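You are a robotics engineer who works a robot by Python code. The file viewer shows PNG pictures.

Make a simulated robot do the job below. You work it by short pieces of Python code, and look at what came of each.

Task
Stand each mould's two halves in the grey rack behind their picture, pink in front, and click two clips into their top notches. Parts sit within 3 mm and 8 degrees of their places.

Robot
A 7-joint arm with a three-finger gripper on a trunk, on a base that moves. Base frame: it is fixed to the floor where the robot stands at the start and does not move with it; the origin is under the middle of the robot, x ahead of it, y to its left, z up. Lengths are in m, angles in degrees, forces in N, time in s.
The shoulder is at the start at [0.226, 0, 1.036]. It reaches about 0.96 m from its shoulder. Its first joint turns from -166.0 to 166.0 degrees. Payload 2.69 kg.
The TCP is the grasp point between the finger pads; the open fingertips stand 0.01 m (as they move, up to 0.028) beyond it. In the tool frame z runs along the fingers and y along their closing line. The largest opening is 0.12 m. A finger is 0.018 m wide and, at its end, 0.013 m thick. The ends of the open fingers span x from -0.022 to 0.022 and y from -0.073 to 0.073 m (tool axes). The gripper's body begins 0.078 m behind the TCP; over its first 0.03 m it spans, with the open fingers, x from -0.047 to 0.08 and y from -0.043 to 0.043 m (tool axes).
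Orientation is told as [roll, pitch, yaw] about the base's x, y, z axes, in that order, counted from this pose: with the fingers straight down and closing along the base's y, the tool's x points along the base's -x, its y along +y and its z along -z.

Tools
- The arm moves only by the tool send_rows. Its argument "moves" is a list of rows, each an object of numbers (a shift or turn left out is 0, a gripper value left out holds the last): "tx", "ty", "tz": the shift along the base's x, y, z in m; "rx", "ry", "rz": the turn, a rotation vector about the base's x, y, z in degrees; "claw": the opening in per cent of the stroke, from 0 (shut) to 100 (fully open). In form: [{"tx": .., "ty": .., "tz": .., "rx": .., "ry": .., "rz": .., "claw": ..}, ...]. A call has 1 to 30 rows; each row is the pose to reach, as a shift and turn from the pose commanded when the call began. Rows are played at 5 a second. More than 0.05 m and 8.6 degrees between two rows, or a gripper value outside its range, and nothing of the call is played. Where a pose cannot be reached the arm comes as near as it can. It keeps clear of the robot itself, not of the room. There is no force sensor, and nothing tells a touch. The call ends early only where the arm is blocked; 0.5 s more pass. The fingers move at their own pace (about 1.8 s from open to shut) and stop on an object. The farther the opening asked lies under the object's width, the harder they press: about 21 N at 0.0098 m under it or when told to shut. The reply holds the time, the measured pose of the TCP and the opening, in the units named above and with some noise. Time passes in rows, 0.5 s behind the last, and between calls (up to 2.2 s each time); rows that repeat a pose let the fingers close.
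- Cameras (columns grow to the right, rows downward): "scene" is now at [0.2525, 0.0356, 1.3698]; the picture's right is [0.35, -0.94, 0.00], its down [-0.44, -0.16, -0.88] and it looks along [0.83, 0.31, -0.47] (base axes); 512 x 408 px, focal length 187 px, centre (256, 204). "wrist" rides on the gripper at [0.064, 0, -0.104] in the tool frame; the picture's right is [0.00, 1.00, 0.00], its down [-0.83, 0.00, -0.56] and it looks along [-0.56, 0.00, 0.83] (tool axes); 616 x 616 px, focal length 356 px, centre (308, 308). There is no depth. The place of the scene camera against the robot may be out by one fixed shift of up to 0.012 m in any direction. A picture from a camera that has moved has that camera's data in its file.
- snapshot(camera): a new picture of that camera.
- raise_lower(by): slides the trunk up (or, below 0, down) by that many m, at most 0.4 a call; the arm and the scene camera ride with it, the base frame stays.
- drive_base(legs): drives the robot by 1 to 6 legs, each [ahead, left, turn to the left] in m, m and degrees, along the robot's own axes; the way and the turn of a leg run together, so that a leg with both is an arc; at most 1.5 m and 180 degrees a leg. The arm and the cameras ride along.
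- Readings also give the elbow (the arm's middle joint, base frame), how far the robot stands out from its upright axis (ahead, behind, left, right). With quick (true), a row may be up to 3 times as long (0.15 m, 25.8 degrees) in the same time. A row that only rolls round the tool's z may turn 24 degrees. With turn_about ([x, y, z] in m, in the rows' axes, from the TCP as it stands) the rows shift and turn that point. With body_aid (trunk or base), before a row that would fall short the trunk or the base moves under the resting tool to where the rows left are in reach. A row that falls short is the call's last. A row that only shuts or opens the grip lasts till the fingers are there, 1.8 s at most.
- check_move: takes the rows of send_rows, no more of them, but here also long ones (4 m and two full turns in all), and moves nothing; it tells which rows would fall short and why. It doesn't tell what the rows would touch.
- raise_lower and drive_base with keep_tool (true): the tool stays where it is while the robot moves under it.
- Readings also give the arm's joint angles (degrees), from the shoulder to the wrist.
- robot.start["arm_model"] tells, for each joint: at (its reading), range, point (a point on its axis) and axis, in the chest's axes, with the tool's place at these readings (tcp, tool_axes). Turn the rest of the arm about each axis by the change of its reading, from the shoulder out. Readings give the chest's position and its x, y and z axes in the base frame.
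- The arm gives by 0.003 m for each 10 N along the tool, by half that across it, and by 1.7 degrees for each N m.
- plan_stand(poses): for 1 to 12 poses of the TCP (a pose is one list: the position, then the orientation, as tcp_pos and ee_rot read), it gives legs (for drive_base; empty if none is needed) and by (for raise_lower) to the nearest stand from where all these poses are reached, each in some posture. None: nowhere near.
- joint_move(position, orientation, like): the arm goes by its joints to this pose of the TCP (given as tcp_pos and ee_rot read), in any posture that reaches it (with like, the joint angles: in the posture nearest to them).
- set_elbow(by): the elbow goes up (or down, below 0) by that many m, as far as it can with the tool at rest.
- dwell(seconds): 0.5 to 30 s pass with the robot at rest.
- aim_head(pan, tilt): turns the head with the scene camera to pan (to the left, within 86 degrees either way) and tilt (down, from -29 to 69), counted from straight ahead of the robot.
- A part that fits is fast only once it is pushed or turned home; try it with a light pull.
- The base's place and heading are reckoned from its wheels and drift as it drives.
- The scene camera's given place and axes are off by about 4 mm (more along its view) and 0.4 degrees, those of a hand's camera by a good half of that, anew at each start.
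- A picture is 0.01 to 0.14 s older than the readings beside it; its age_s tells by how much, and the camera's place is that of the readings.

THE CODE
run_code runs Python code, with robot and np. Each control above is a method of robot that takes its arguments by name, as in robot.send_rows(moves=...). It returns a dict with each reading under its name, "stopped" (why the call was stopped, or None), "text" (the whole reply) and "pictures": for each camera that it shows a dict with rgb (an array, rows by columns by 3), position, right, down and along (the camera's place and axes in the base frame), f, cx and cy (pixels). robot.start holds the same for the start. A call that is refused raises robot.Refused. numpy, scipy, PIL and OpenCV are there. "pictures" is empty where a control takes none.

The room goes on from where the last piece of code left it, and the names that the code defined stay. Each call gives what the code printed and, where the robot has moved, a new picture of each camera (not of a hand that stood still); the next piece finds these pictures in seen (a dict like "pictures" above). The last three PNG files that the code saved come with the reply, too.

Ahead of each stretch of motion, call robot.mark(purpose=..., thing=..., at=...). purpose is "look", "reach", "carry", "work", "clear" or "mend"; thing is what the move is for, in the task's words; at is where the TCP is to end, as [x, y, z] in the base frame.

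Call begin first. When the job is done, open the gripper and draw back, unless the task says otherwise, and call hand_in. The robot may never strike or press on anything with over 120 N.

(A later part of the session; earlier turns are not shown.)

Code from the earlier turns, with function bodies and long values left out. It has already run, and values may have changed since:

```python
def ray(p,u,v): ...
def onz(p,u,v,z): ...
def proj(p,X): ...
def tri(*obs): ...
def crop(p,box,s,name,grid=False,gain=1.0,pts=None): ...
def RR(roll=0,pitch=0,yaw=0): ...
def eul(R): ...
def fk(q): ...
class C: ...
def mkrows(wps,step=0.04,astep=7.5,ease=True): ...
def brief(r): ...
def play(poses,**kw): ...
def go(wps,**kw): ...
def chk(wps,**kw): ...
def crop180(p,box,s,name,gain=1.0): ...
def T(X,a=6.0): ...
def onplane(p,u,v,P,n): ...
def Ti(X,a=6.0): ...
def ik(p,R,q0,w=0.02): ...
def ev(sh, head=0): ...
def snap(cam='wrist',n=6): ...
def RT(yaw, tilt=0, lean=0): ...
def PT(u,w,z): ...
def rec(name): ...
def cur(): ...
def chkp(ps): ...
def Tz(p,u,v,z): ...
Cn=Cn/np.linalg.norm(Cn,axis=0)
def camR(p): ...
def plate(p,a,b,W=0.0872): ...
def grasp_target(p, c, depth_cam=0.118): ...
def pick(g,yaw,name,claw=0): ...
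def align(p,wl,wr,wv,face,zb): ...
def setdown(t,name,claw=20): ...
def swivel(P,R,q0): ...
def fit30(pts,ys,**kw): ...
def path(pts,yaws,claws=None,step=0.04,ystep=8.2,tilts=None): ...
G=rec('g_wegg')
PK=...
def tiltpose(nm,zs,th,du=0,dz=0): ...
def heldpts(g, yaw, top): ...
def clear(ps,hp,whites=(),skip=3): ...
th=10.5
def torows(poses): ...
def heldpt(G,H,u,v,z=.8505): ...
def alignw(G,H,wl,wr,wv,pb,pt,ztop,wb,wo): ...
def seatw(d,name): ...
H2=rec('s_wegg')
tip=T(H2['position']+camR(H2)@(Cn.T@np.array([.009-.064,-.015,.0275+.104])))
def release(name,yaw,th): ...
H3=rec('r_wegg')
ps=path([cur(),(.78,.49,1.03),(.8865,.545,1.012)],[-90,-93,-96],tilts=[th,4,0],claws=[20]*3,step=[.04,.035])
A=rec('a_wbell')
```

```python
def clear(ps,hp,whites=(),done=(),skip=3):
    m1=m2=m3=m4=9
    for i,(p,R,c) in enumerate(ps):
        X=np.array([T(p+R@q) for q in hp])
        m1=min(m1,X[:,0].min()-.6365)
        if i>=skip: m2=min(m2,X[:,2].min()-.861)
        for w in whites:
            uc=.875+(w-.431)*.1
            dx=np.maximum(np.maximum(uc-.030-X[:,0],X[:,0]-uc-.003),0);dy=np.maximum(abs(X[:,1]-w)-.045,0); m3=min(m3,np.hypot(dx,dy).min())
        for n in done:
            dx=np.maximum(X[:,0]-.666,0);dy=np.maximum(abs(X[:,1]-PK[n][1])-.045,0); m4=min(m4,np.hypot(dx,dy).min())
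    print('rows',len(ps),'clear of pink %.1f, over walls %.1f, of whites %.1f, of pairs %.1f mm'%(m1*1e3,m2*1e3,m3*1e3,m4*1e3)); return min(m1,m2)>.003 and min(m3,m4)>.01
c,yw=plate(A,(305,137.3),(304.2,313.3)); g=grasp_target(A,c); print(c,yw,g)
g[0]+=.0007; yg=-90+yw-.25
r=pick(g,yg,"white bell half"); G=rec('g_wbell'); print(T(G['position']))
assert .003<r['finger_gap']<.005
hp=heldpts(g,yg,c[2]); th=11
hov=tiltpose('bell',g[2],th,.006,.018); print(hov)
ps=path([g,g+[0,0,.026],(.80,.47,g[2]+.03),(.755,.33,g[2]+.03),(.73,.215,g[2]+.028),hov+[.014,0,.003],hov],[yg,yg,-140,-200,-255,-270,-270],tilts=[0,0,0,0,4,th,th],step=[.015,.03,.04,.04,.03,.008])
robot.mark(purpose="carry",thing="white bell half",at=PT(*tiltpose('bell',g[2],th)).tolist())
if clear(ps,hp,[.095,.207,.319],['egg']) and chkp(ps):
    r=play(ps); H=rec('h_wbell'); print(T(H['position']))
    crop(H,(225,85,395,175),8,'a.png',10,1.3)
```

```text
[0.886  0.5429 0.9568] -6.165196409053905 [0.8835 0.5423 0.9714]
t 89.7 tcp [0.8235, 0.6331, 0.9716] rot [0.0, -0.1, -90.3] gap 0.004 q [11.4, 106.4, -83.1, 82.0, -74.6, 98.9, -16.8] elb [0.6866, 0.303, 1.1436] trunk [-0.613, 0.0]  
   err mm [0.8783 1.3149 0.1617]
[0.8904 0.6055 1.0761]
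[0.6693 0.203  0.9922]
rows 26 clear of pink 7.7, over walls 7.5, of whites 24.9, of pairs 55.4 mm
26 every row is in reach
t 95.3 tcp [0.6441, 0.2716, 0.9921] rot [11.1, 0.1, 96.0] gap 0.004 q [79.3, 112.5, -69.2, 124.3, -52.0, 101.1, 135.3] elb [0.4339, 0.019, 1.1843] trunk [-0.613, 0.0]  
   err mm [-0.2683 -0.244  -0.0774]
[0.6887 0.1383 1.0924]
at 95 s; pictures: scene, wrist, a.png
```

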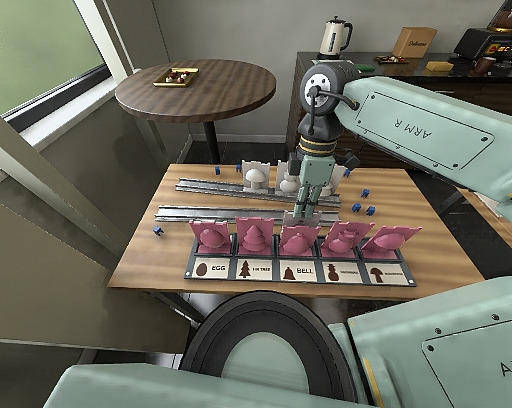

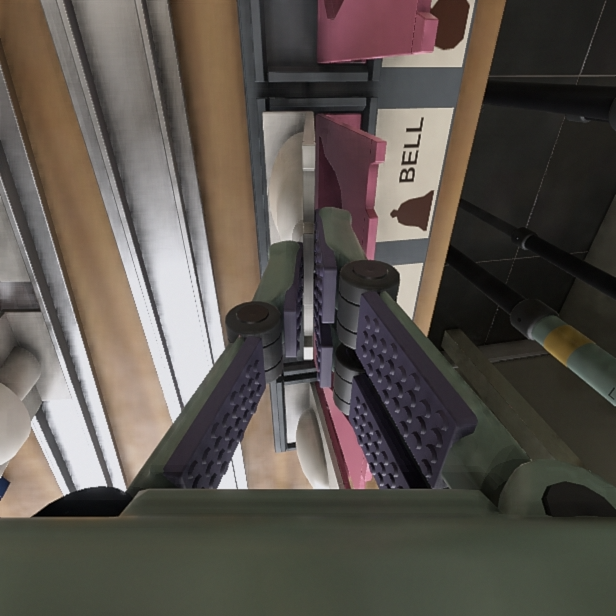

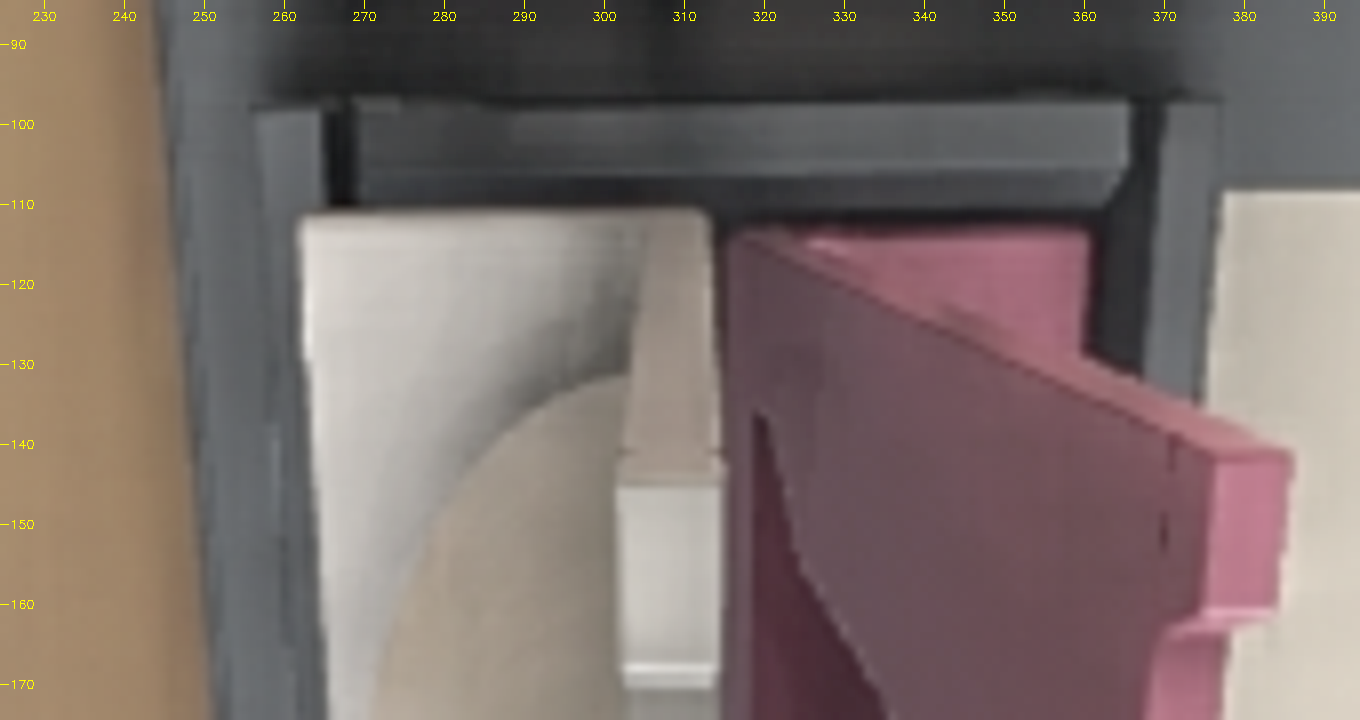

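```python
d=alignw(G,H,256.6,377.2,97.7,(315.3,113),(376.3,141.3),.9566,(312.8,110.5),(261.8,111.2))
assert -.009<d[0]<-.002 and abs(d[1])<.004 and -.022<d[2]<-.012
r=seatw(d,"white bell half"); H2=rec('s_wbell'); print(T(H2['position']))
crop(H2,(225,85,405,245),6,'a.png',10,1.3)
```

```text
pocket u 0.6374 (outer 71.0) plate edge should be w 0.1597 
pink bottom [0.6371 0.1596 0.8505] top [0.6366 0.1598 0.9566] 
white bottom [0.643  0.1565 0.8714] outer [0.6709 0.157  0.866 ]
shift [-0.0055  0.0031 -0.0155] gap to pink mm 0.4042118940281725
t 96.6 tcp [0.6385, 0.2752, 0.9768] rot [11.2, 0.1, 96.1] gap 0.004 q [79.8, 111.8, -70.3, 126.5, -53.0, 99.6, 136.0] elb [0.4318, 0.018, 1.1801] trunk [-0.613, 0.0]  
   err mm [-0.0691  0.8124  0.6218]
[0.6832 0.1419 1.0798]
at 97 s; pictures: scene, wrist, a.png
```

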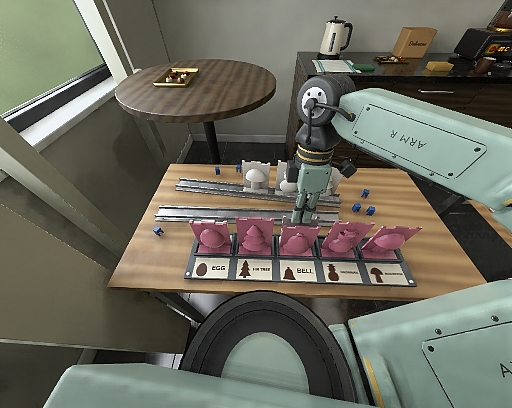

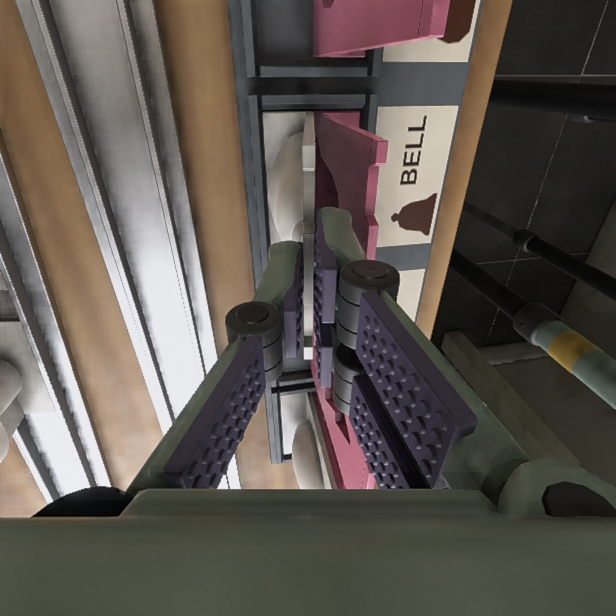

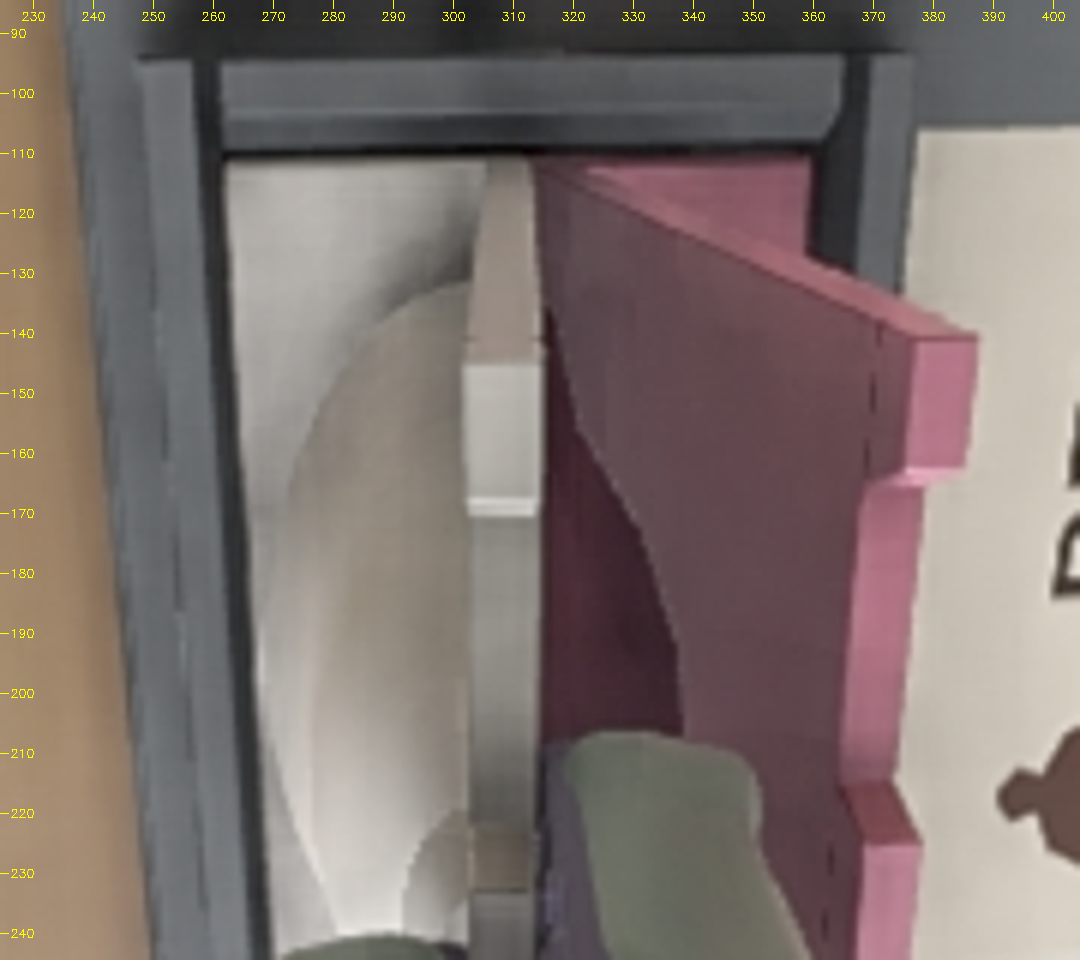

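```python
r=release("white bell half",-270,th); H3=rec('r_wbell')
crop(H3,(235,75,385,255),5,'a.png',10,1.3)
robot.mark(purpose="reach",thing="white fir tree half",at=PT(.84,.095,1.0).tolist())
ps=path([cur(),(.72,.17,1.045),(.80,.11,1.05),(.8395,.097,1.042)],[-270,-272,-275,-276.2],tilts=[th,6,1,0],claws=[20]*4,step=[.035,.04,.025])
r=play(ps); A=rec('a_wtree'); print(T(A['position']))
crop(A,(260,90,360,340),5,'b.png',10,.7)
```

```text
t 99.1 tcp [0.637, 0.2734, 1.0203] rot [11.1, 0.1, 96.1] gap 0.0103 q [80.3, 114.8, -65.4, 122.6, -48.2, 103.4, 134.9] elb [0.4295, 0.0279, 1.2027] trunk [-0.613, 0.0]  
   err mm [ 0.42   -0.7786 -0.8782]
t 100.8 tcp [0.8243, 0.1851, 1.041] rot [0.1, -0.1, 89.8] gap 0.024 q [66.8, 112.2, -76.0, 89.5, -67.0, 103.2, 118.6] elb [0.503, 0.0509, 1.1814] trunk [-0.613, 0.0]  
   err mm [-0.4619  0.8797 -1.    ]
[0.8323 0.0329 1.1445]
at 101 s; pictures: scene, wrist, a.png, b.png
```

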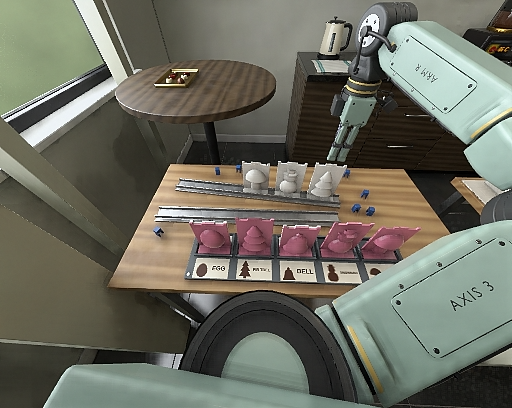

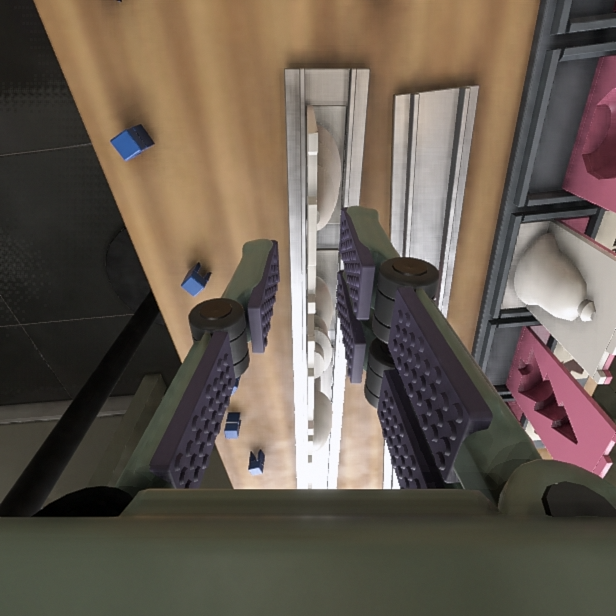

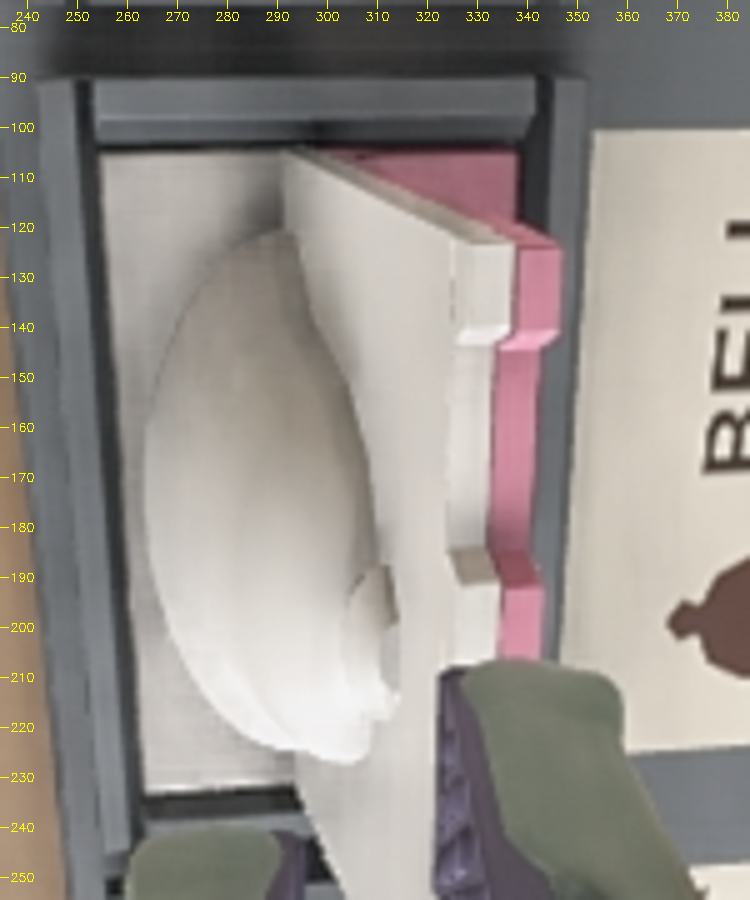

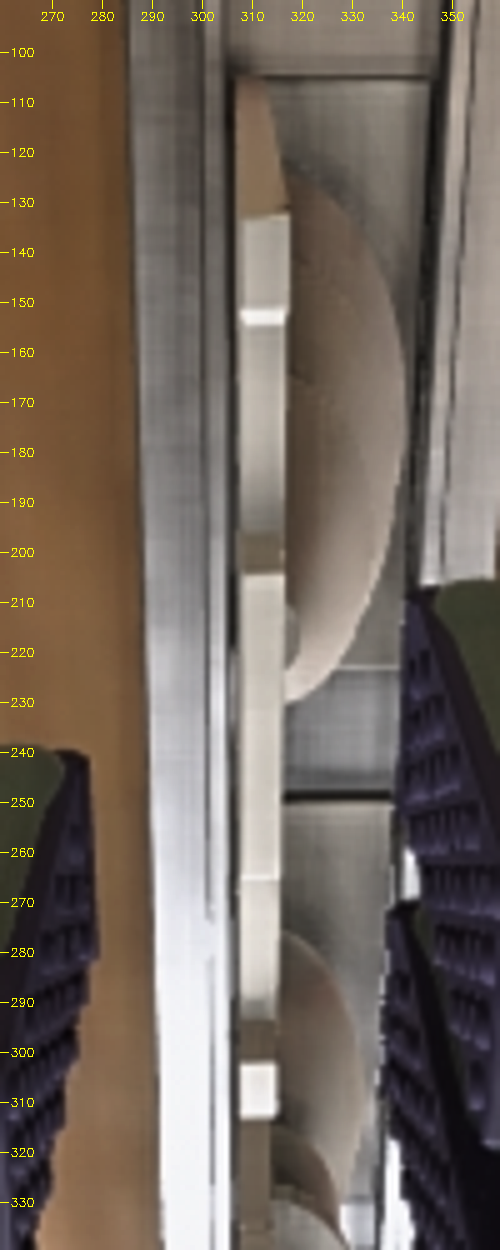

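```python
c,yw=plate(A,(312.7,132.6),(311.4,313)); g=grasp_target(A,c); print(c,yw,g)
yg=-270+yw-.25
r=pick(g,yg,"white fir tree half"); G=rec('g_wtree'); print(T(G['position']))
assert .003<r['finger_gap']<.005
hp=heldpts(g,yg,c[2]); th=8.3
hov=tiltpose('tree',g[2],th,.006,.019); print(hov)
ps=path([g,g+[0,0,.026],(.77,.11,g[2]+.03),(.745,.20,g[2]+.03),(.735,.295,g[2]+.028),hov+[.014,0,.003],hov],[yg,yg,-235,-170,-108,-90,-90],tilts=[0,0,0,0,3,th,th],step=[.015,.03,.04,.04,.03,.008])
robot.mark(purpose="carry",thing="white fir tree half",at=PT(*tiltpose('tree',g[2],th)).tolist())
if clear(ps,hp,[.207,.319],['egg','bell']) and chkp(ps):
    r=play(ps); H=rec('h_wtree'); print(T(H['position']))
    crop(H,(225,85,395,175),8,'a.png',10,1.3)
```

```text
[0.8367 0.0977 0.9887] -6.087772479145528 [0.8372 0.0982 1.0042]
t 102.4 tcp [0.8214, 0.1859, 1.0034] rot [-0.1, -0.1, 89.8] gap 0.0041 q [68.2, 109.8, -78.1, 94.1, -69.0, 99.7, 120.2] elb [0.4973, 0.0384, 1.1646] trunk [-0.613, 0.0]  
   err mm [-0.9119  0.7726 -0.8   ]
[0.8304 0.0342 1.1088]
[0.6674 0.316  1.0253]
rows 27 clear of pink 6.7, over walls 8.5, of whites 18.4, of pairs 22.0 mm
27 every row is in reach
t 108.3 tcp [0.6316, 0.3844, 1.0249] rot [-8.3, 0.3, -84.1] gap 0.0041 q [60.4, 108.7, -60.6, 125.0, -49.2, 104.3, -21.0] elb [0.5343, 0.059, 1.1654] trunk [-0.613, 0.0]  
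   err mm [ 0.927   0.373  -0.4434]
[0.6824 0.3786 1.1291]
at 108 s; pictures: scene, wrist, a.png
```

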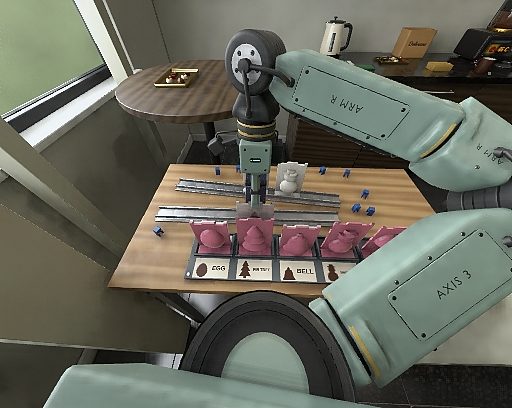

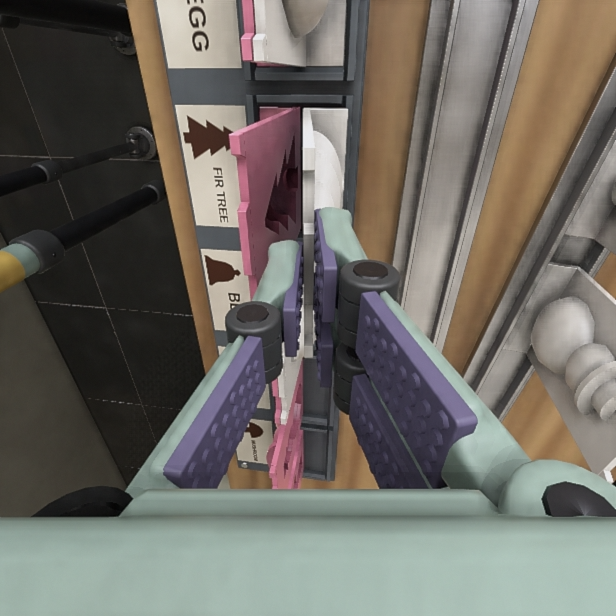

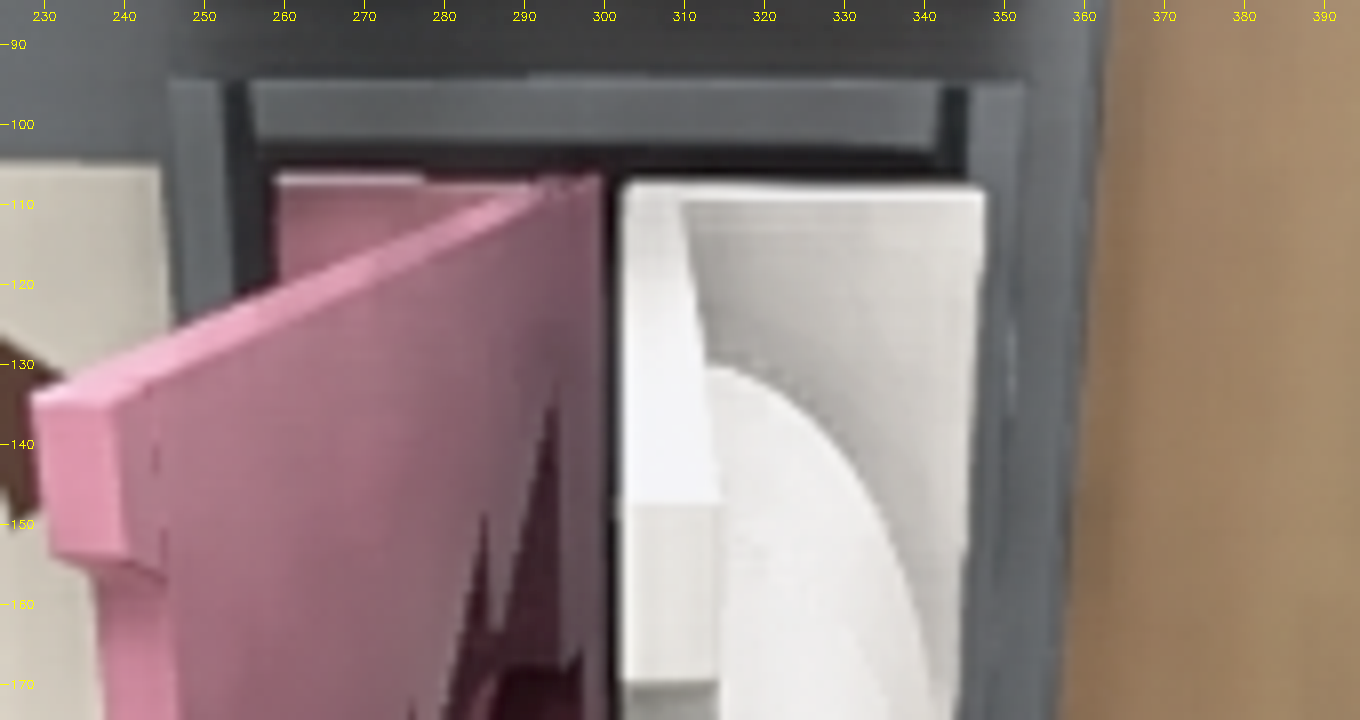

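```python
d=alignw(G,H,245.5,352.4,94.5,(299.7,106.4),(238.7,134.7),.988,(302.2,107),(347.6,107.6))
assert -.009<d[0]<-.002 and abs(d[1])<.004 and -.024<d[2]<-.012
d[2]+=.001
r=seatw(d,"white fir tree half"); H2=rec('s_wtree'); print(T(H2['position']))
crop(H2,(215,85,395,255),6,'a.png',10,1.3)
```

```text
pocket u 0.6358 (outer 71.3) plate edge should be w 0.3582 
pink bottom [0.6352 0.3594 0.8505] top [0.6353 0.3594 0.988 ] 
white bottom [0.6408 0.3607 0.874 ] outer [0.6693 0.3604 0.8698]
shift [-0.0055 -0.0019 -0.0193] gap to pink mm 0.08627388004678327
t 109.4 tcp [0.6255, 0.3818, 1.0076] rot [-8.5, 0.2, -84.3] gap 0.0041 q [61.3, 107.3, -61.7, 127.7, -50.6, 102.9, -20.4] elb [0.5367, 0.056, 1.1612] trunk [-0.613, 0.0]  
   err mm [0.1038 0.2461 1.0355]
[0.6757 0.3772 1.1114]
at 109 s; pictures: scene, wrist, a.png
```

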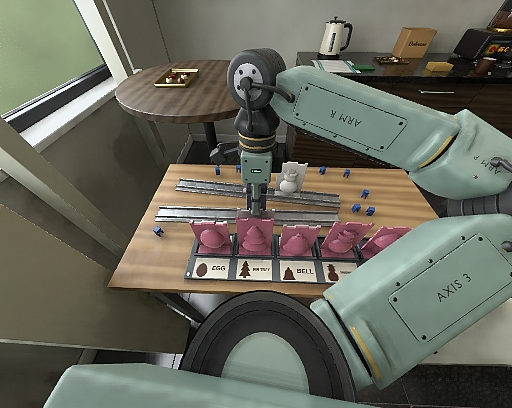

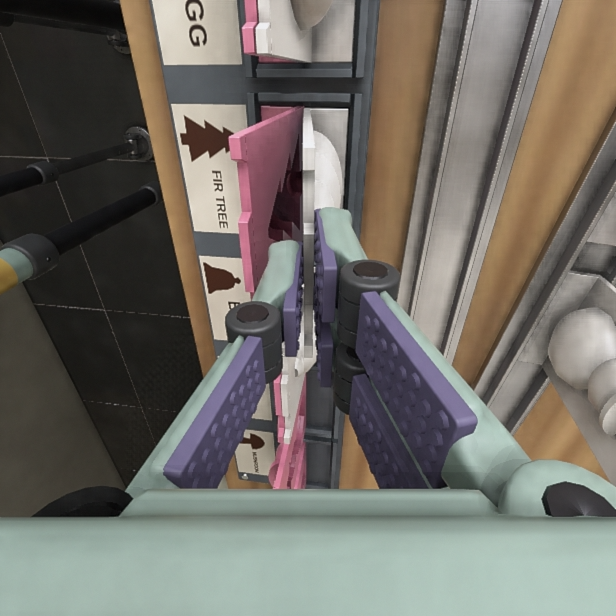

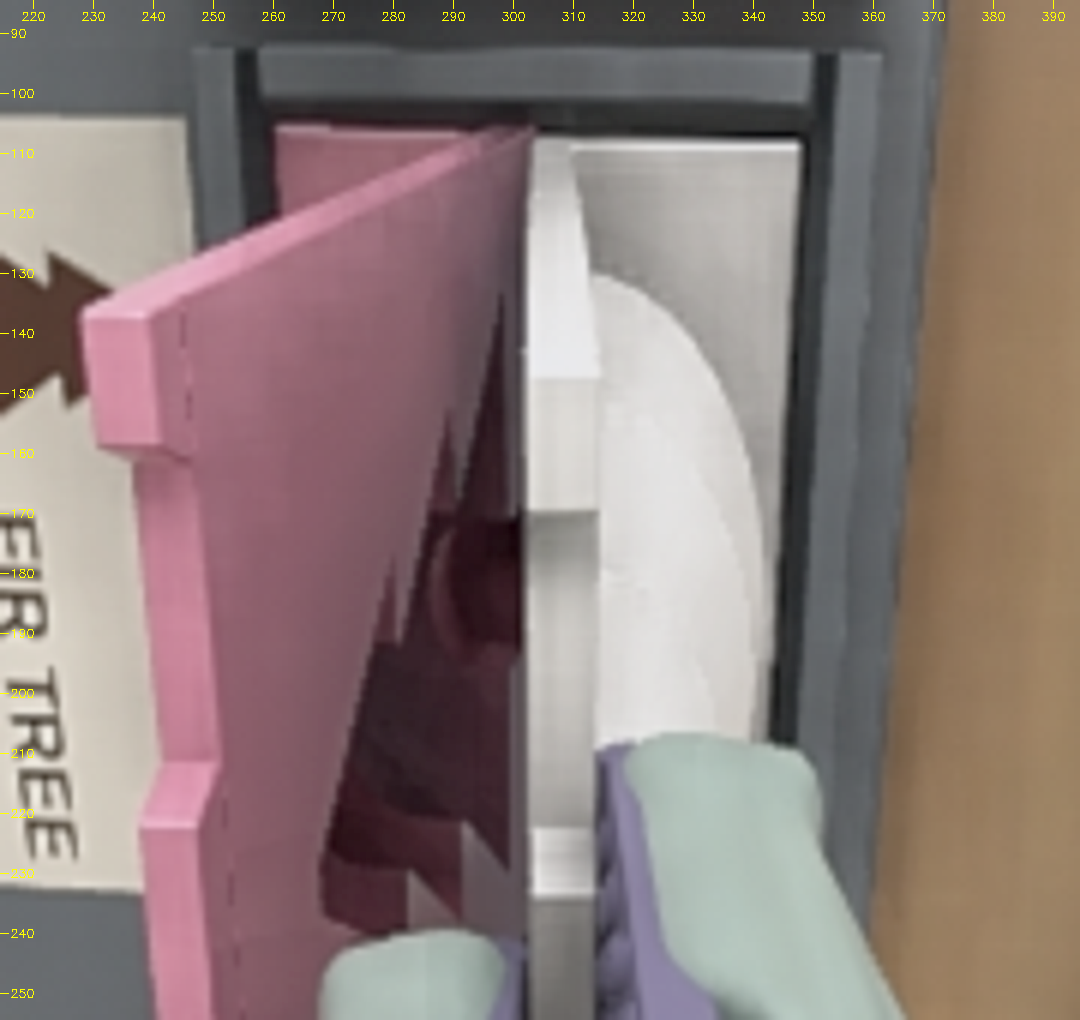

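```python
r=release("white fir tree half",-90,th); H3=rec('r_wtree')
crop(H3,(235,75,385,255),5,'a.png',10,1.3)
robot.mark(purpose="reach",thing="white snowman half",at=PT(.849,.21,.996).tolist())
ps=path([cur(),(.76,.26,1.052),(.82,.22,1.047),(.8495,.2105,1.037)],[-90,-93,-95.5,-96.3],tilts=[th,4,.5,0],claws=[20]*4,step=[.04,.035,.02])
r=play(ps); A=rec('a_wsnow'); print(T(A['position']))
crop(A,(260,90,360,340),5,'b.png',10,.7)
```

```text
t 111.8 tcp [0.6228, 0.3806, 1.0526] rot [-8.4, 0.1, -84.3] gap 0.0098 q [61.0, 110.2, -56.9, 123.3, -45.9, 106.8, -20.6] elb [0.5292, 0.0635, 1.1779] trunk [-0.613, 0.0]  
   err mm [-0.6071 -0.7449  1.0355]
t 113.6 tcp [0.8232, 0.2978, 1.034] rot [-0.2, 0.2, -90.2] gap 0.0239 q [56.2, 109.4, -72.3, 95.1, -68.0, 104.8, -44.8] elb [0.5593, 0.0769, 1.1634] trunk [-0.613, 0.0]  
   err mm [ 0.3569 -0.3438 -3.    ]
[0.857  0.2721 1.1399]
at 114 s; pictures: scene, wrist, a.png, b.png
```

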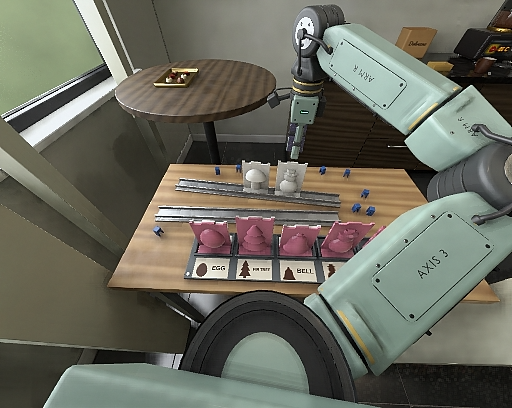

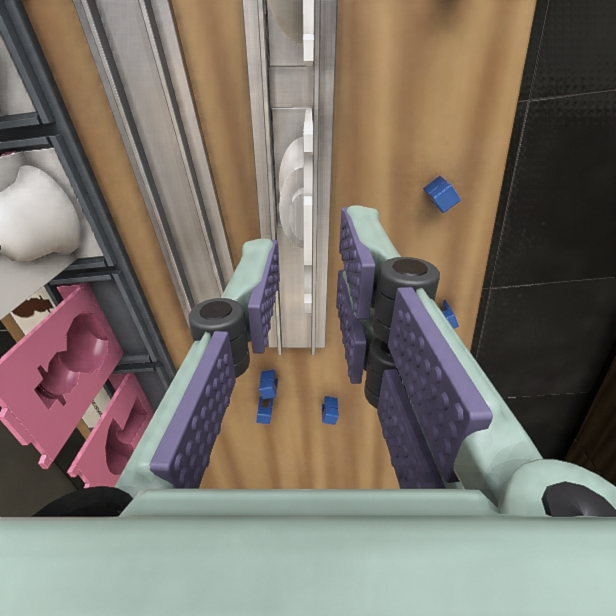

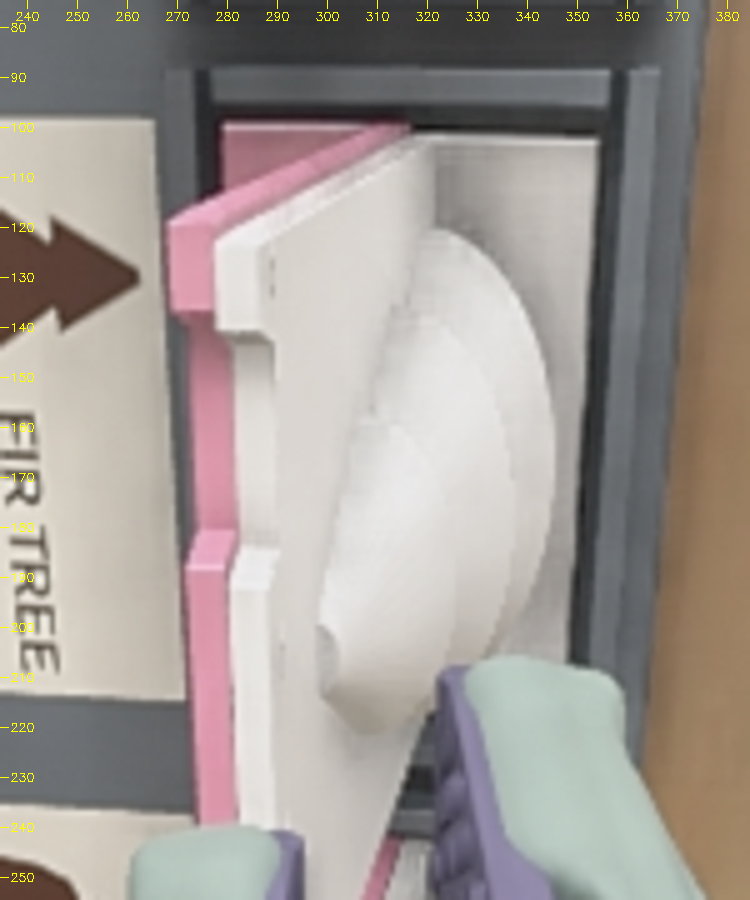

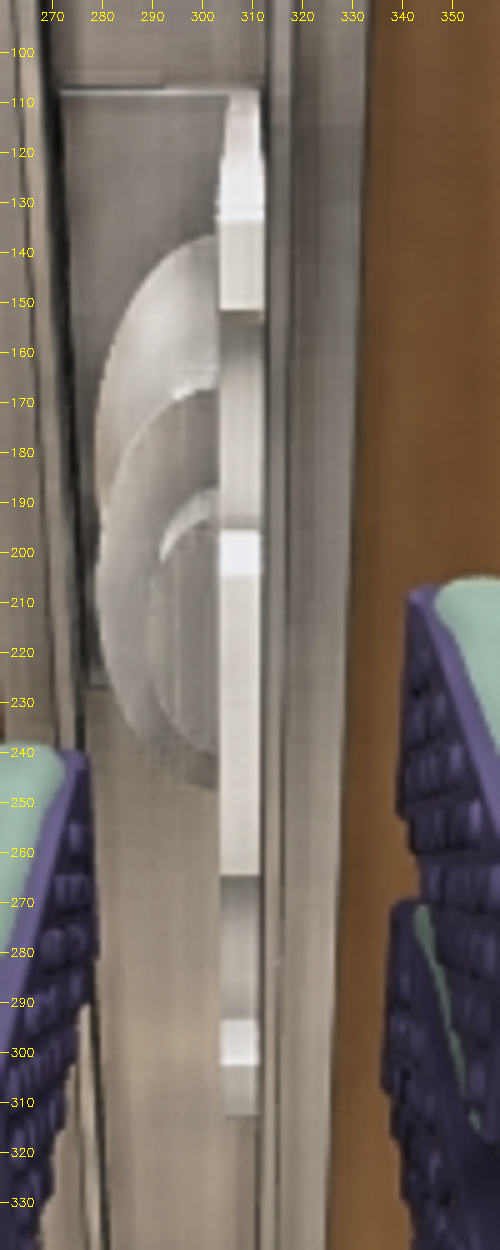

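```python
c,yw=plate(A,(307.7,133.6),(307.3,312.5)); g=grasp_target(A,c); print(c,yw,g)
yg=-90+yw-.25
r=pick(g,yg,"white snowman half"); G=rec('g_wsnow'); print(T(G['position']))
assert .003<r['finger_gap']<.005
hp=heldpts(g,yg,c[2]); th=8.7
hov=tiltpose('snow',g[2],th,.006,.019); print(hov)
ps=path([g,g+[0,0,.026],(.80,.175,g[2]+.03),(.765,.125,g[2]+.03),(.735,.095,g[2]+.028),hov+[.014,0,.003],hov],[yg,yg,-140,-200,-252,-270,-270],tilts=[0,0,0,0,3,th,th],step=[.015,.03,.04,.04,.03,.008])
robot.mark(purpose="carry",thing="white snowman half",at=PT(*tiltpose('snow',g[2],th)).tolist())
if clear(ps,hp,[.321],['egg','bell','tree']) and chkp(ps):
    r=play(ps); H=rec('h_wsnow'); print(T(H['position']))
    crop(H,(225,85,395,175),8,'a.png',10,1.3)
```

```text
[0.8497 0.2082 0.9818] -6.04595775940777 [0.849  0.2102 0.9969]
t 115.3 tcp [0.8229, 0.2966, 0.9976] rot [-0.1, 0.1, -90.2] gap 0.0039 q [57.4, 106.6, -74.8, 99.2, -70.7, 101.6, -43.6] elb [0.557, 0.0707, 1.1505] trunk [-0.613, 0.0]  
   err mm [ 0.5424 -1.2286  0.6575]
[0.8541 0.2715 1.1008]
[0.667  0.091  1.0182]
rows 26 clear of pink 6.3, over walls 8.5, of whites 20.1, of pairs 22.9 mm
26 every row is in reach
t 120.9 tcp [0.6549, 0.1593, 1.0168] rot [8.7, 0.1, 96.2] gap 0.0039 q [90.6, 111.3, -68.6, 115.6, -57.5, 106.5, 116.2] elb [0.3712, 0.0054, 1.1814] trunk [-0.613, 0.0]  
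   err mm [ 1.1155 -0.9168 -1.3903]
[0.6834 0.026  1.1196]
at 121 s; pictures: scene, wrist, a.png
```

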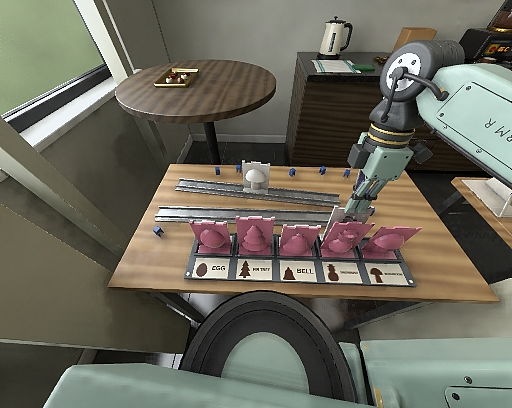

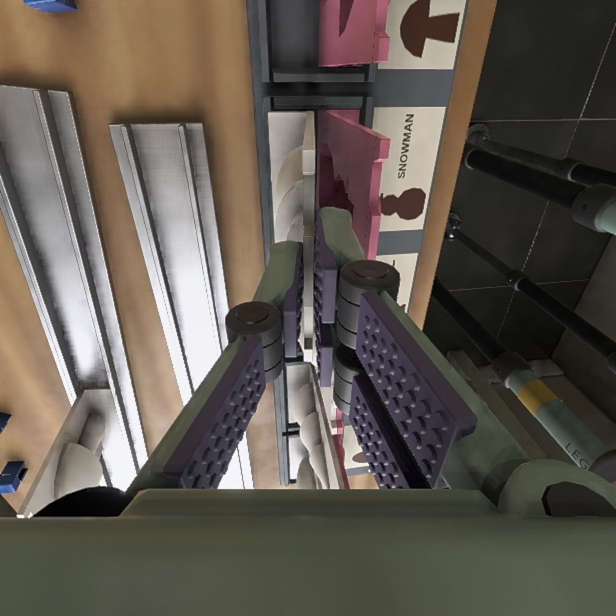

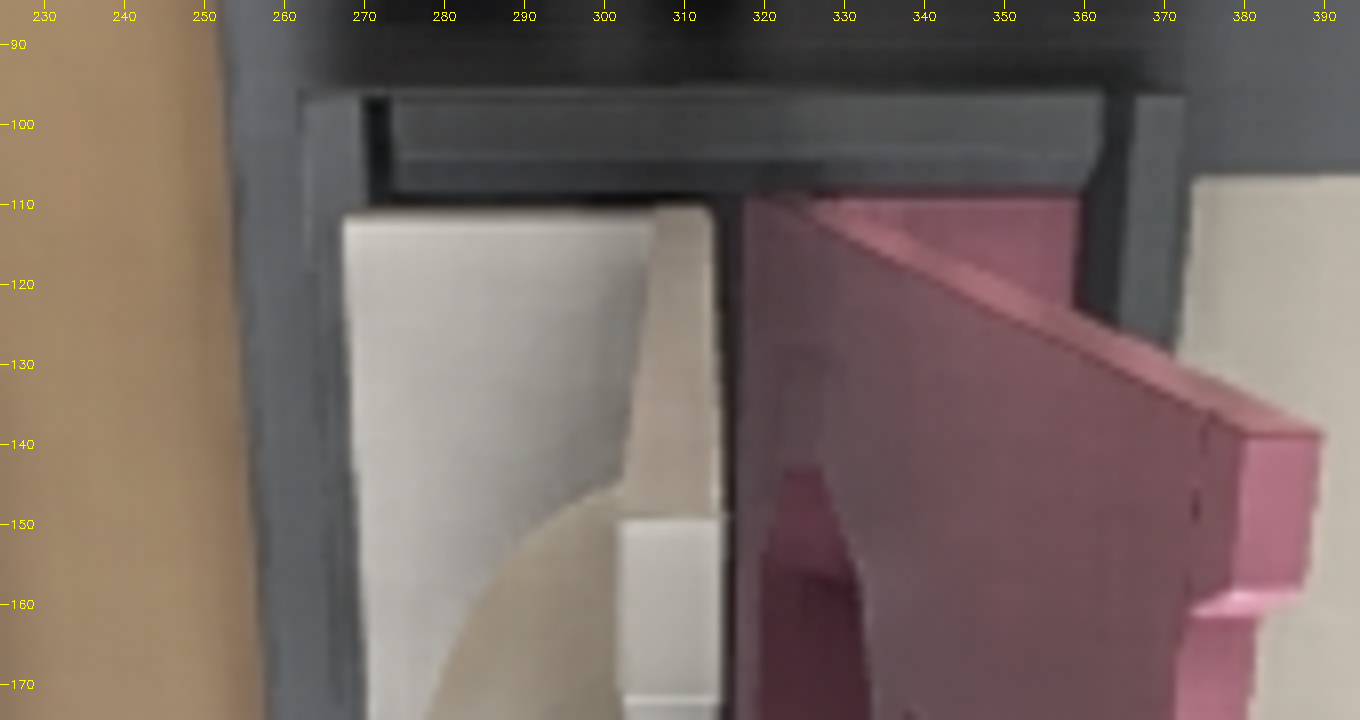

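```python
d=alignw(G,H,262.4,372.6,96.3,(317.4,108.8),(380,138.8),.9824,(313.2,110.2),(267.2,110.9))
assert -.009<d[0]<-.002 and abs(d[1])<.004 and -.024<d[2]<-.012
d[2]+=.0005; d[1]-=.0002
r=seatw(d,"white snowman half"); H2=rec('s_wsnow'); print(T(H2['position']))
crop(H2,(235,85,405,225),6,'a.png',10,1.3)
```

```text
pocket u 0.6367 (outer 71.3) plate edge should be w 0.0487 
pink bottom [0.6356 0.0477 0.8505] top [0.6355 0.0469 0.9824] 
white bottom [0.6422 0.0467 0.8728] outer [0.6703 0.0473 0.8684]
shift [-0.0055  0.0015 -0.0179] gap to pink mm 1.044675508941384
t 122.2 tcp [0.647, 0.1609, 0.9999] rot [8.8, 0.2, 96.0] gap 0.0039 q [91.7, 110.2, -69.6, 118.3, -58.5, 105.1, 116.8] elb [0.3654, 0.0027, 1.1718] trunk [-0.613, 0.0]  
   err mm [-1.1563 -0.0535 -0.3805]
[0.6776 0.028  1.1039]
at 122 s; pictures: scene, wrist, a.png
```

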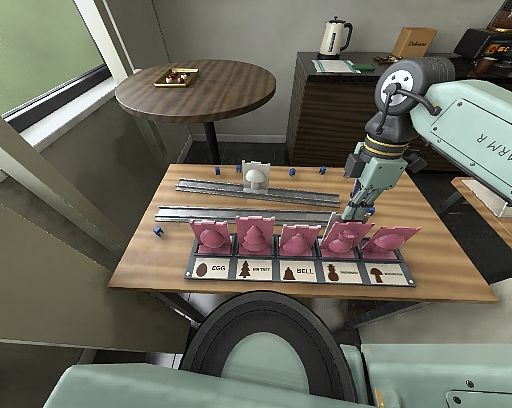

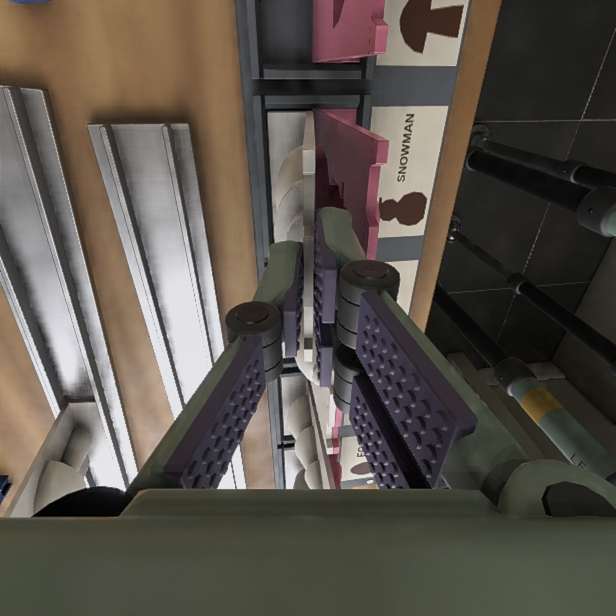

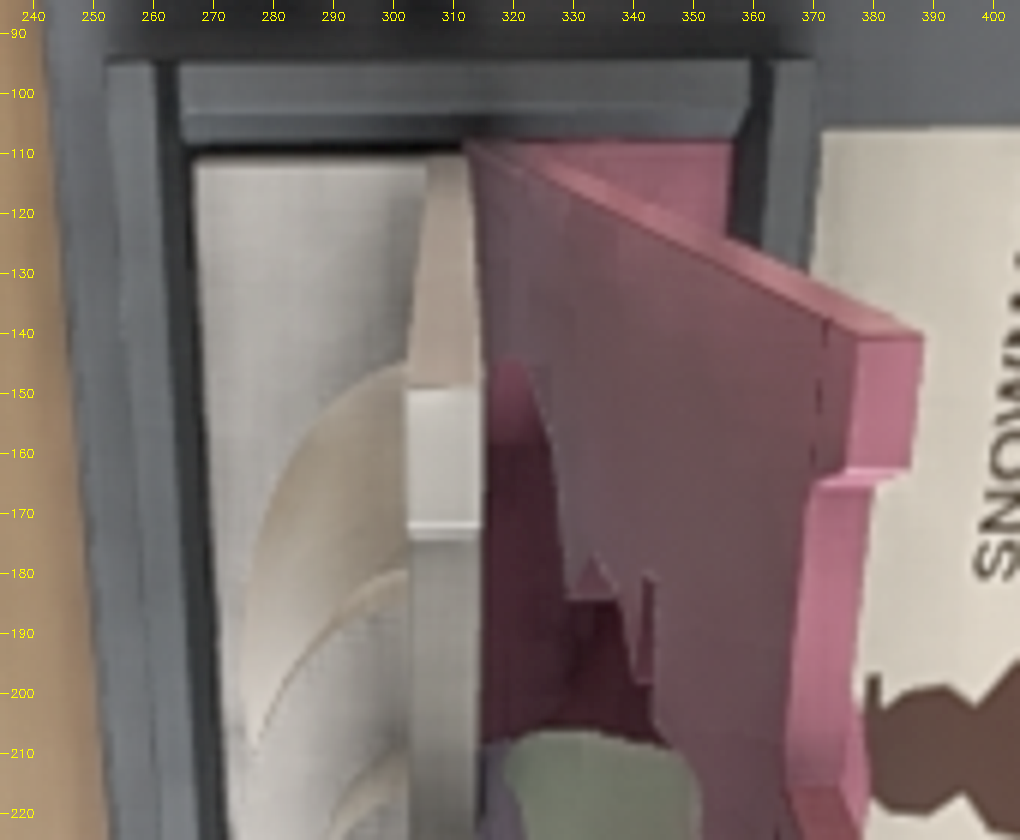

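```python
def release(name,sh=(0,0,0)):
    c0=cur()+sh
    robot.mark(purpose="clear",thing=name,at=PT(c0[0]-.002,c0[1],c0[2]+.04).tolist())
    pre=[(PT(*c0),None,None)] if np.any(sh) else []
    return go(pre+[(None,None,8),(PT(c0[0]-.001,c0[1],c0[2]+.010),None,None,.005),(PT(c0[0]-.004,c0[1],c0[2]+.022),None,None,.004),(PT(c0[0]-.002,c0[1],c0[2]+.045),None,None,.012)])
r=release("white snowman half",(0,-.0009,0)); H3=rec('r_wsnow')
crop(H3,(235,75,385,255),5,'a.png',10,1.3)
robot.mark(purpose="reach",thing="white mushroom half",at=PT(.862,.321,.985).tolist())
ps=path([cur(),(.75,.18,1.045),(.83,.29,1.037),(.8615,.321,1.025)],[-270,-272.5,-275.5,-276.3],tilts=[th,4,.5,0],claws=[20]*4,step=[.04,.04,.02])
r=play(ps); A=rec('a_wmush'); print(T(A['position']))
crop(A,(260,90,360,340),5,'b.png',10,.7)
```

```text
t 124.9 tcp [0.6456, 0.1609, 1.0463] rot [8.6, 0.2, 95.9] gap 0.0101 q [90.7, 111.5, -64.4, 114.0, -55.3, 110.5, 116.9] elb [0.3705, 0.0061, 1.1857] trunk [-0.613, 0.0]  
   err mm [-0.6614  1.0507  1.0195]
t 127.3 tcp [0.8229, 0.4085, 1.0243] rot [-0.1, 0.3, 89.7] gap 0.0241 q [44.5, 114.5, -78.0, 95.6, -64.3, 98.7, 146.1] elb [0.5957, 0.1326, 1.1929] trunk [-0.613, 0.0]  
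   err mm [-0.327  -0.7928 -0.7   ]
[0.855  0.257  1.1302]
at 127 s; pictures: scene, wrist, a.png, b.png
```

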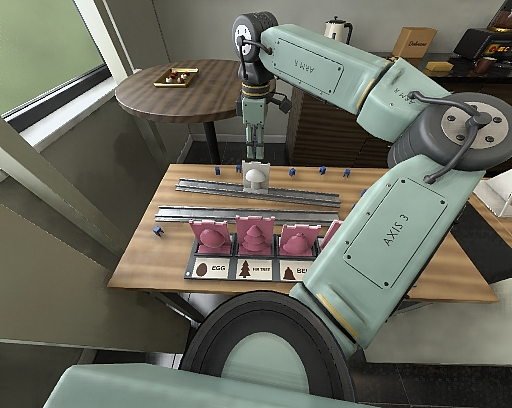

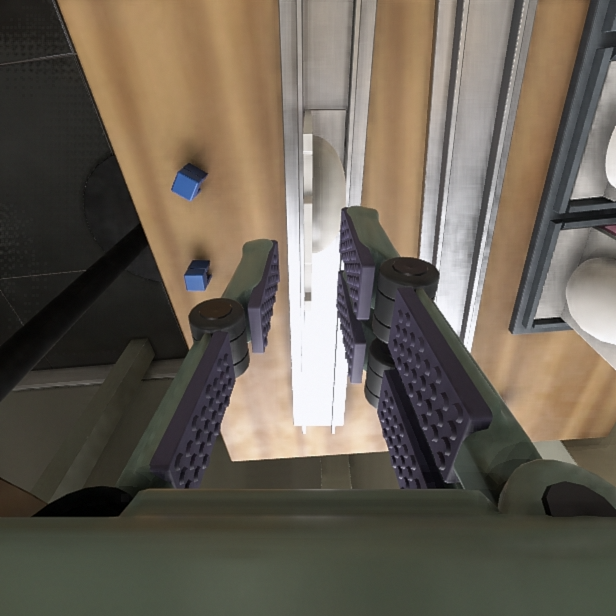

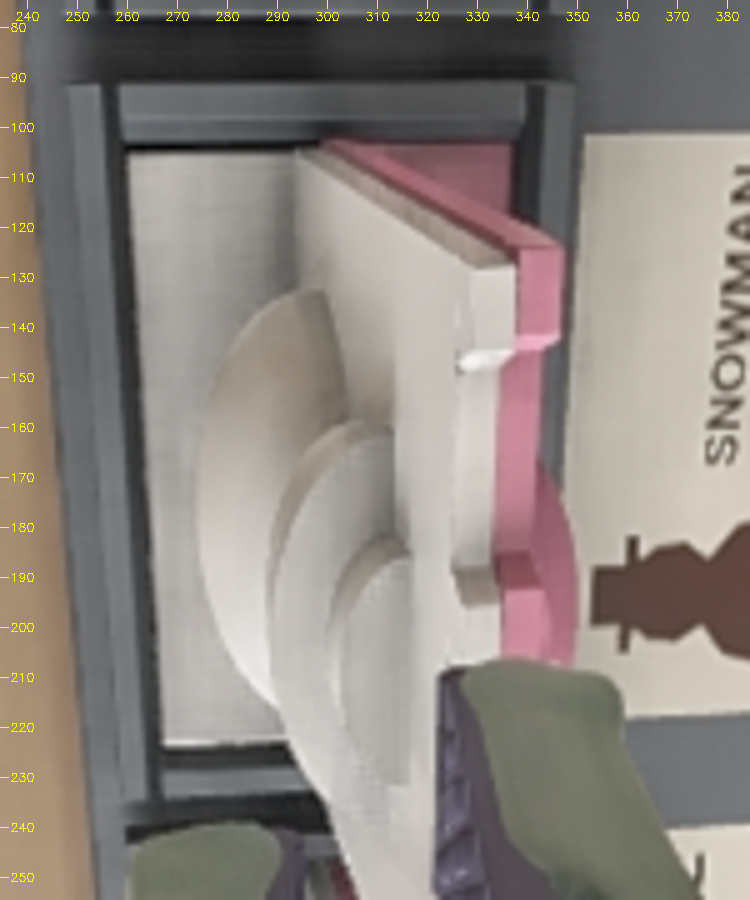

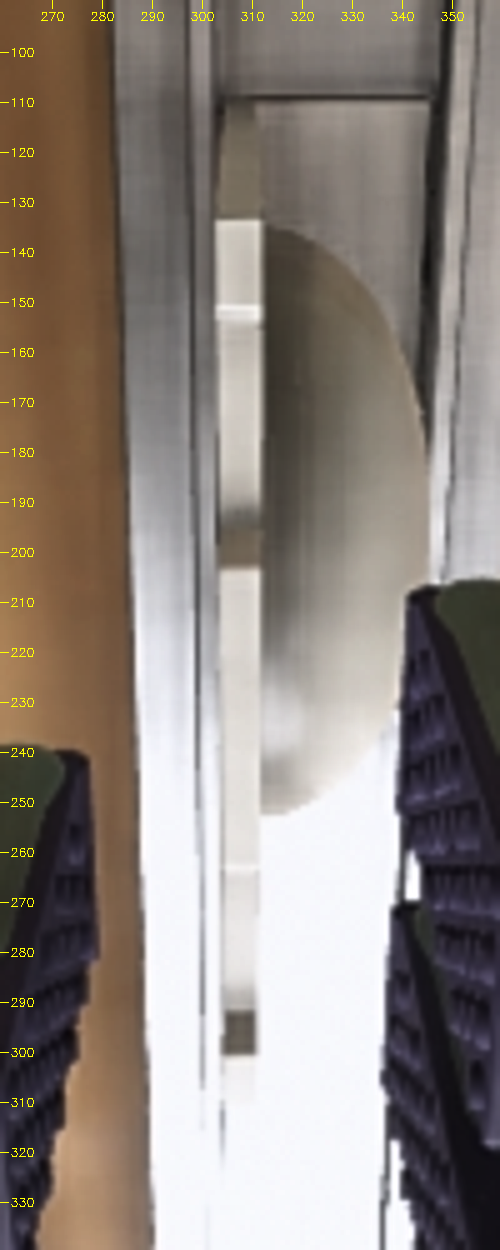

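```python
c,yw=plate(A,(307.4,133.4),(307.6,311)); g=grasp_target(A,c); print(c,yw,g)
yg=-270+yw-.25
r=pick(g,yg,"white mushroom half"); G=rec('g_wmush'); print(T(G['position']))
assert .003<r['finger_gap']<.005
hp=heldpts(g,yg,c[2]); th=9.6
hov=tiltpose('mush',g[2],th,.006,.019); print(hov)
ps=path([g,g+[0,0,.026],(.815,.24,g[2]+.036),(.765,.12,g[2]+.038),(.735,.0,g[2]+.036),hov+[.014,0,.004],hov],[yg,yg,-228,-165,-105,-90,-90],tilts=[0,0,0,0,4,th,th],step=[.015,.03,.04,.04,.03,.008])
robot.mark(purpose="carry",thing="white mushroom half",at=PT(*tiltpose('mush',g[2],th)).tolist())
if clear(ps,hp,[],['egg','bell','tree','snow']) and chkp(ps):
    r=play(ps); H=rec('h_wmush'); print(T(H['position']))
    crop(H,(225,85,395,175),8,'a.png',10,1.3)
```

```text
[0.8623 0.3209 0.9703] -6.061783543882854 [0.862  0.3212 0.9831]
t 129.2 tcp [0.823, 0.4095, 0.9836] rot [-0.1, 0.2, 89.7] gap 0.0042 q [45.0, 112.0, -81.1, 99.3, -67.0, 94.8, 147.5] elb [0.5993, 0.1299, 1.1765] trunk [-0.613, 0.0]  
   err mm [-0.7015 -0.0394  0.4969]
[0.8543 0.2582 1.0885]
[ 0.6665 -0.0207  1.0046]
rows 28 clear of pink 5.9, over walls 8.5, of whites 9000.0, of pairs 22.3 mm
28 every row is in reach
t 135.3 tcp [0.6655, 0.0471, 1.0057] rot [-9.5, 0.0, -84.2] gap 0.0042 q [94.4, 111.4, -76.1, 102.9, -64.5, 107.3, -82.5] elb [0.3536, 0.0018, 1.1776] trunk [-0.613, 0.0]  
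   err mm [ 0.5091 -1.9793  1.1178]
[0.6837 0.0412 1.1087]
at 135 s; pictures: scene, wrist, a.png
```

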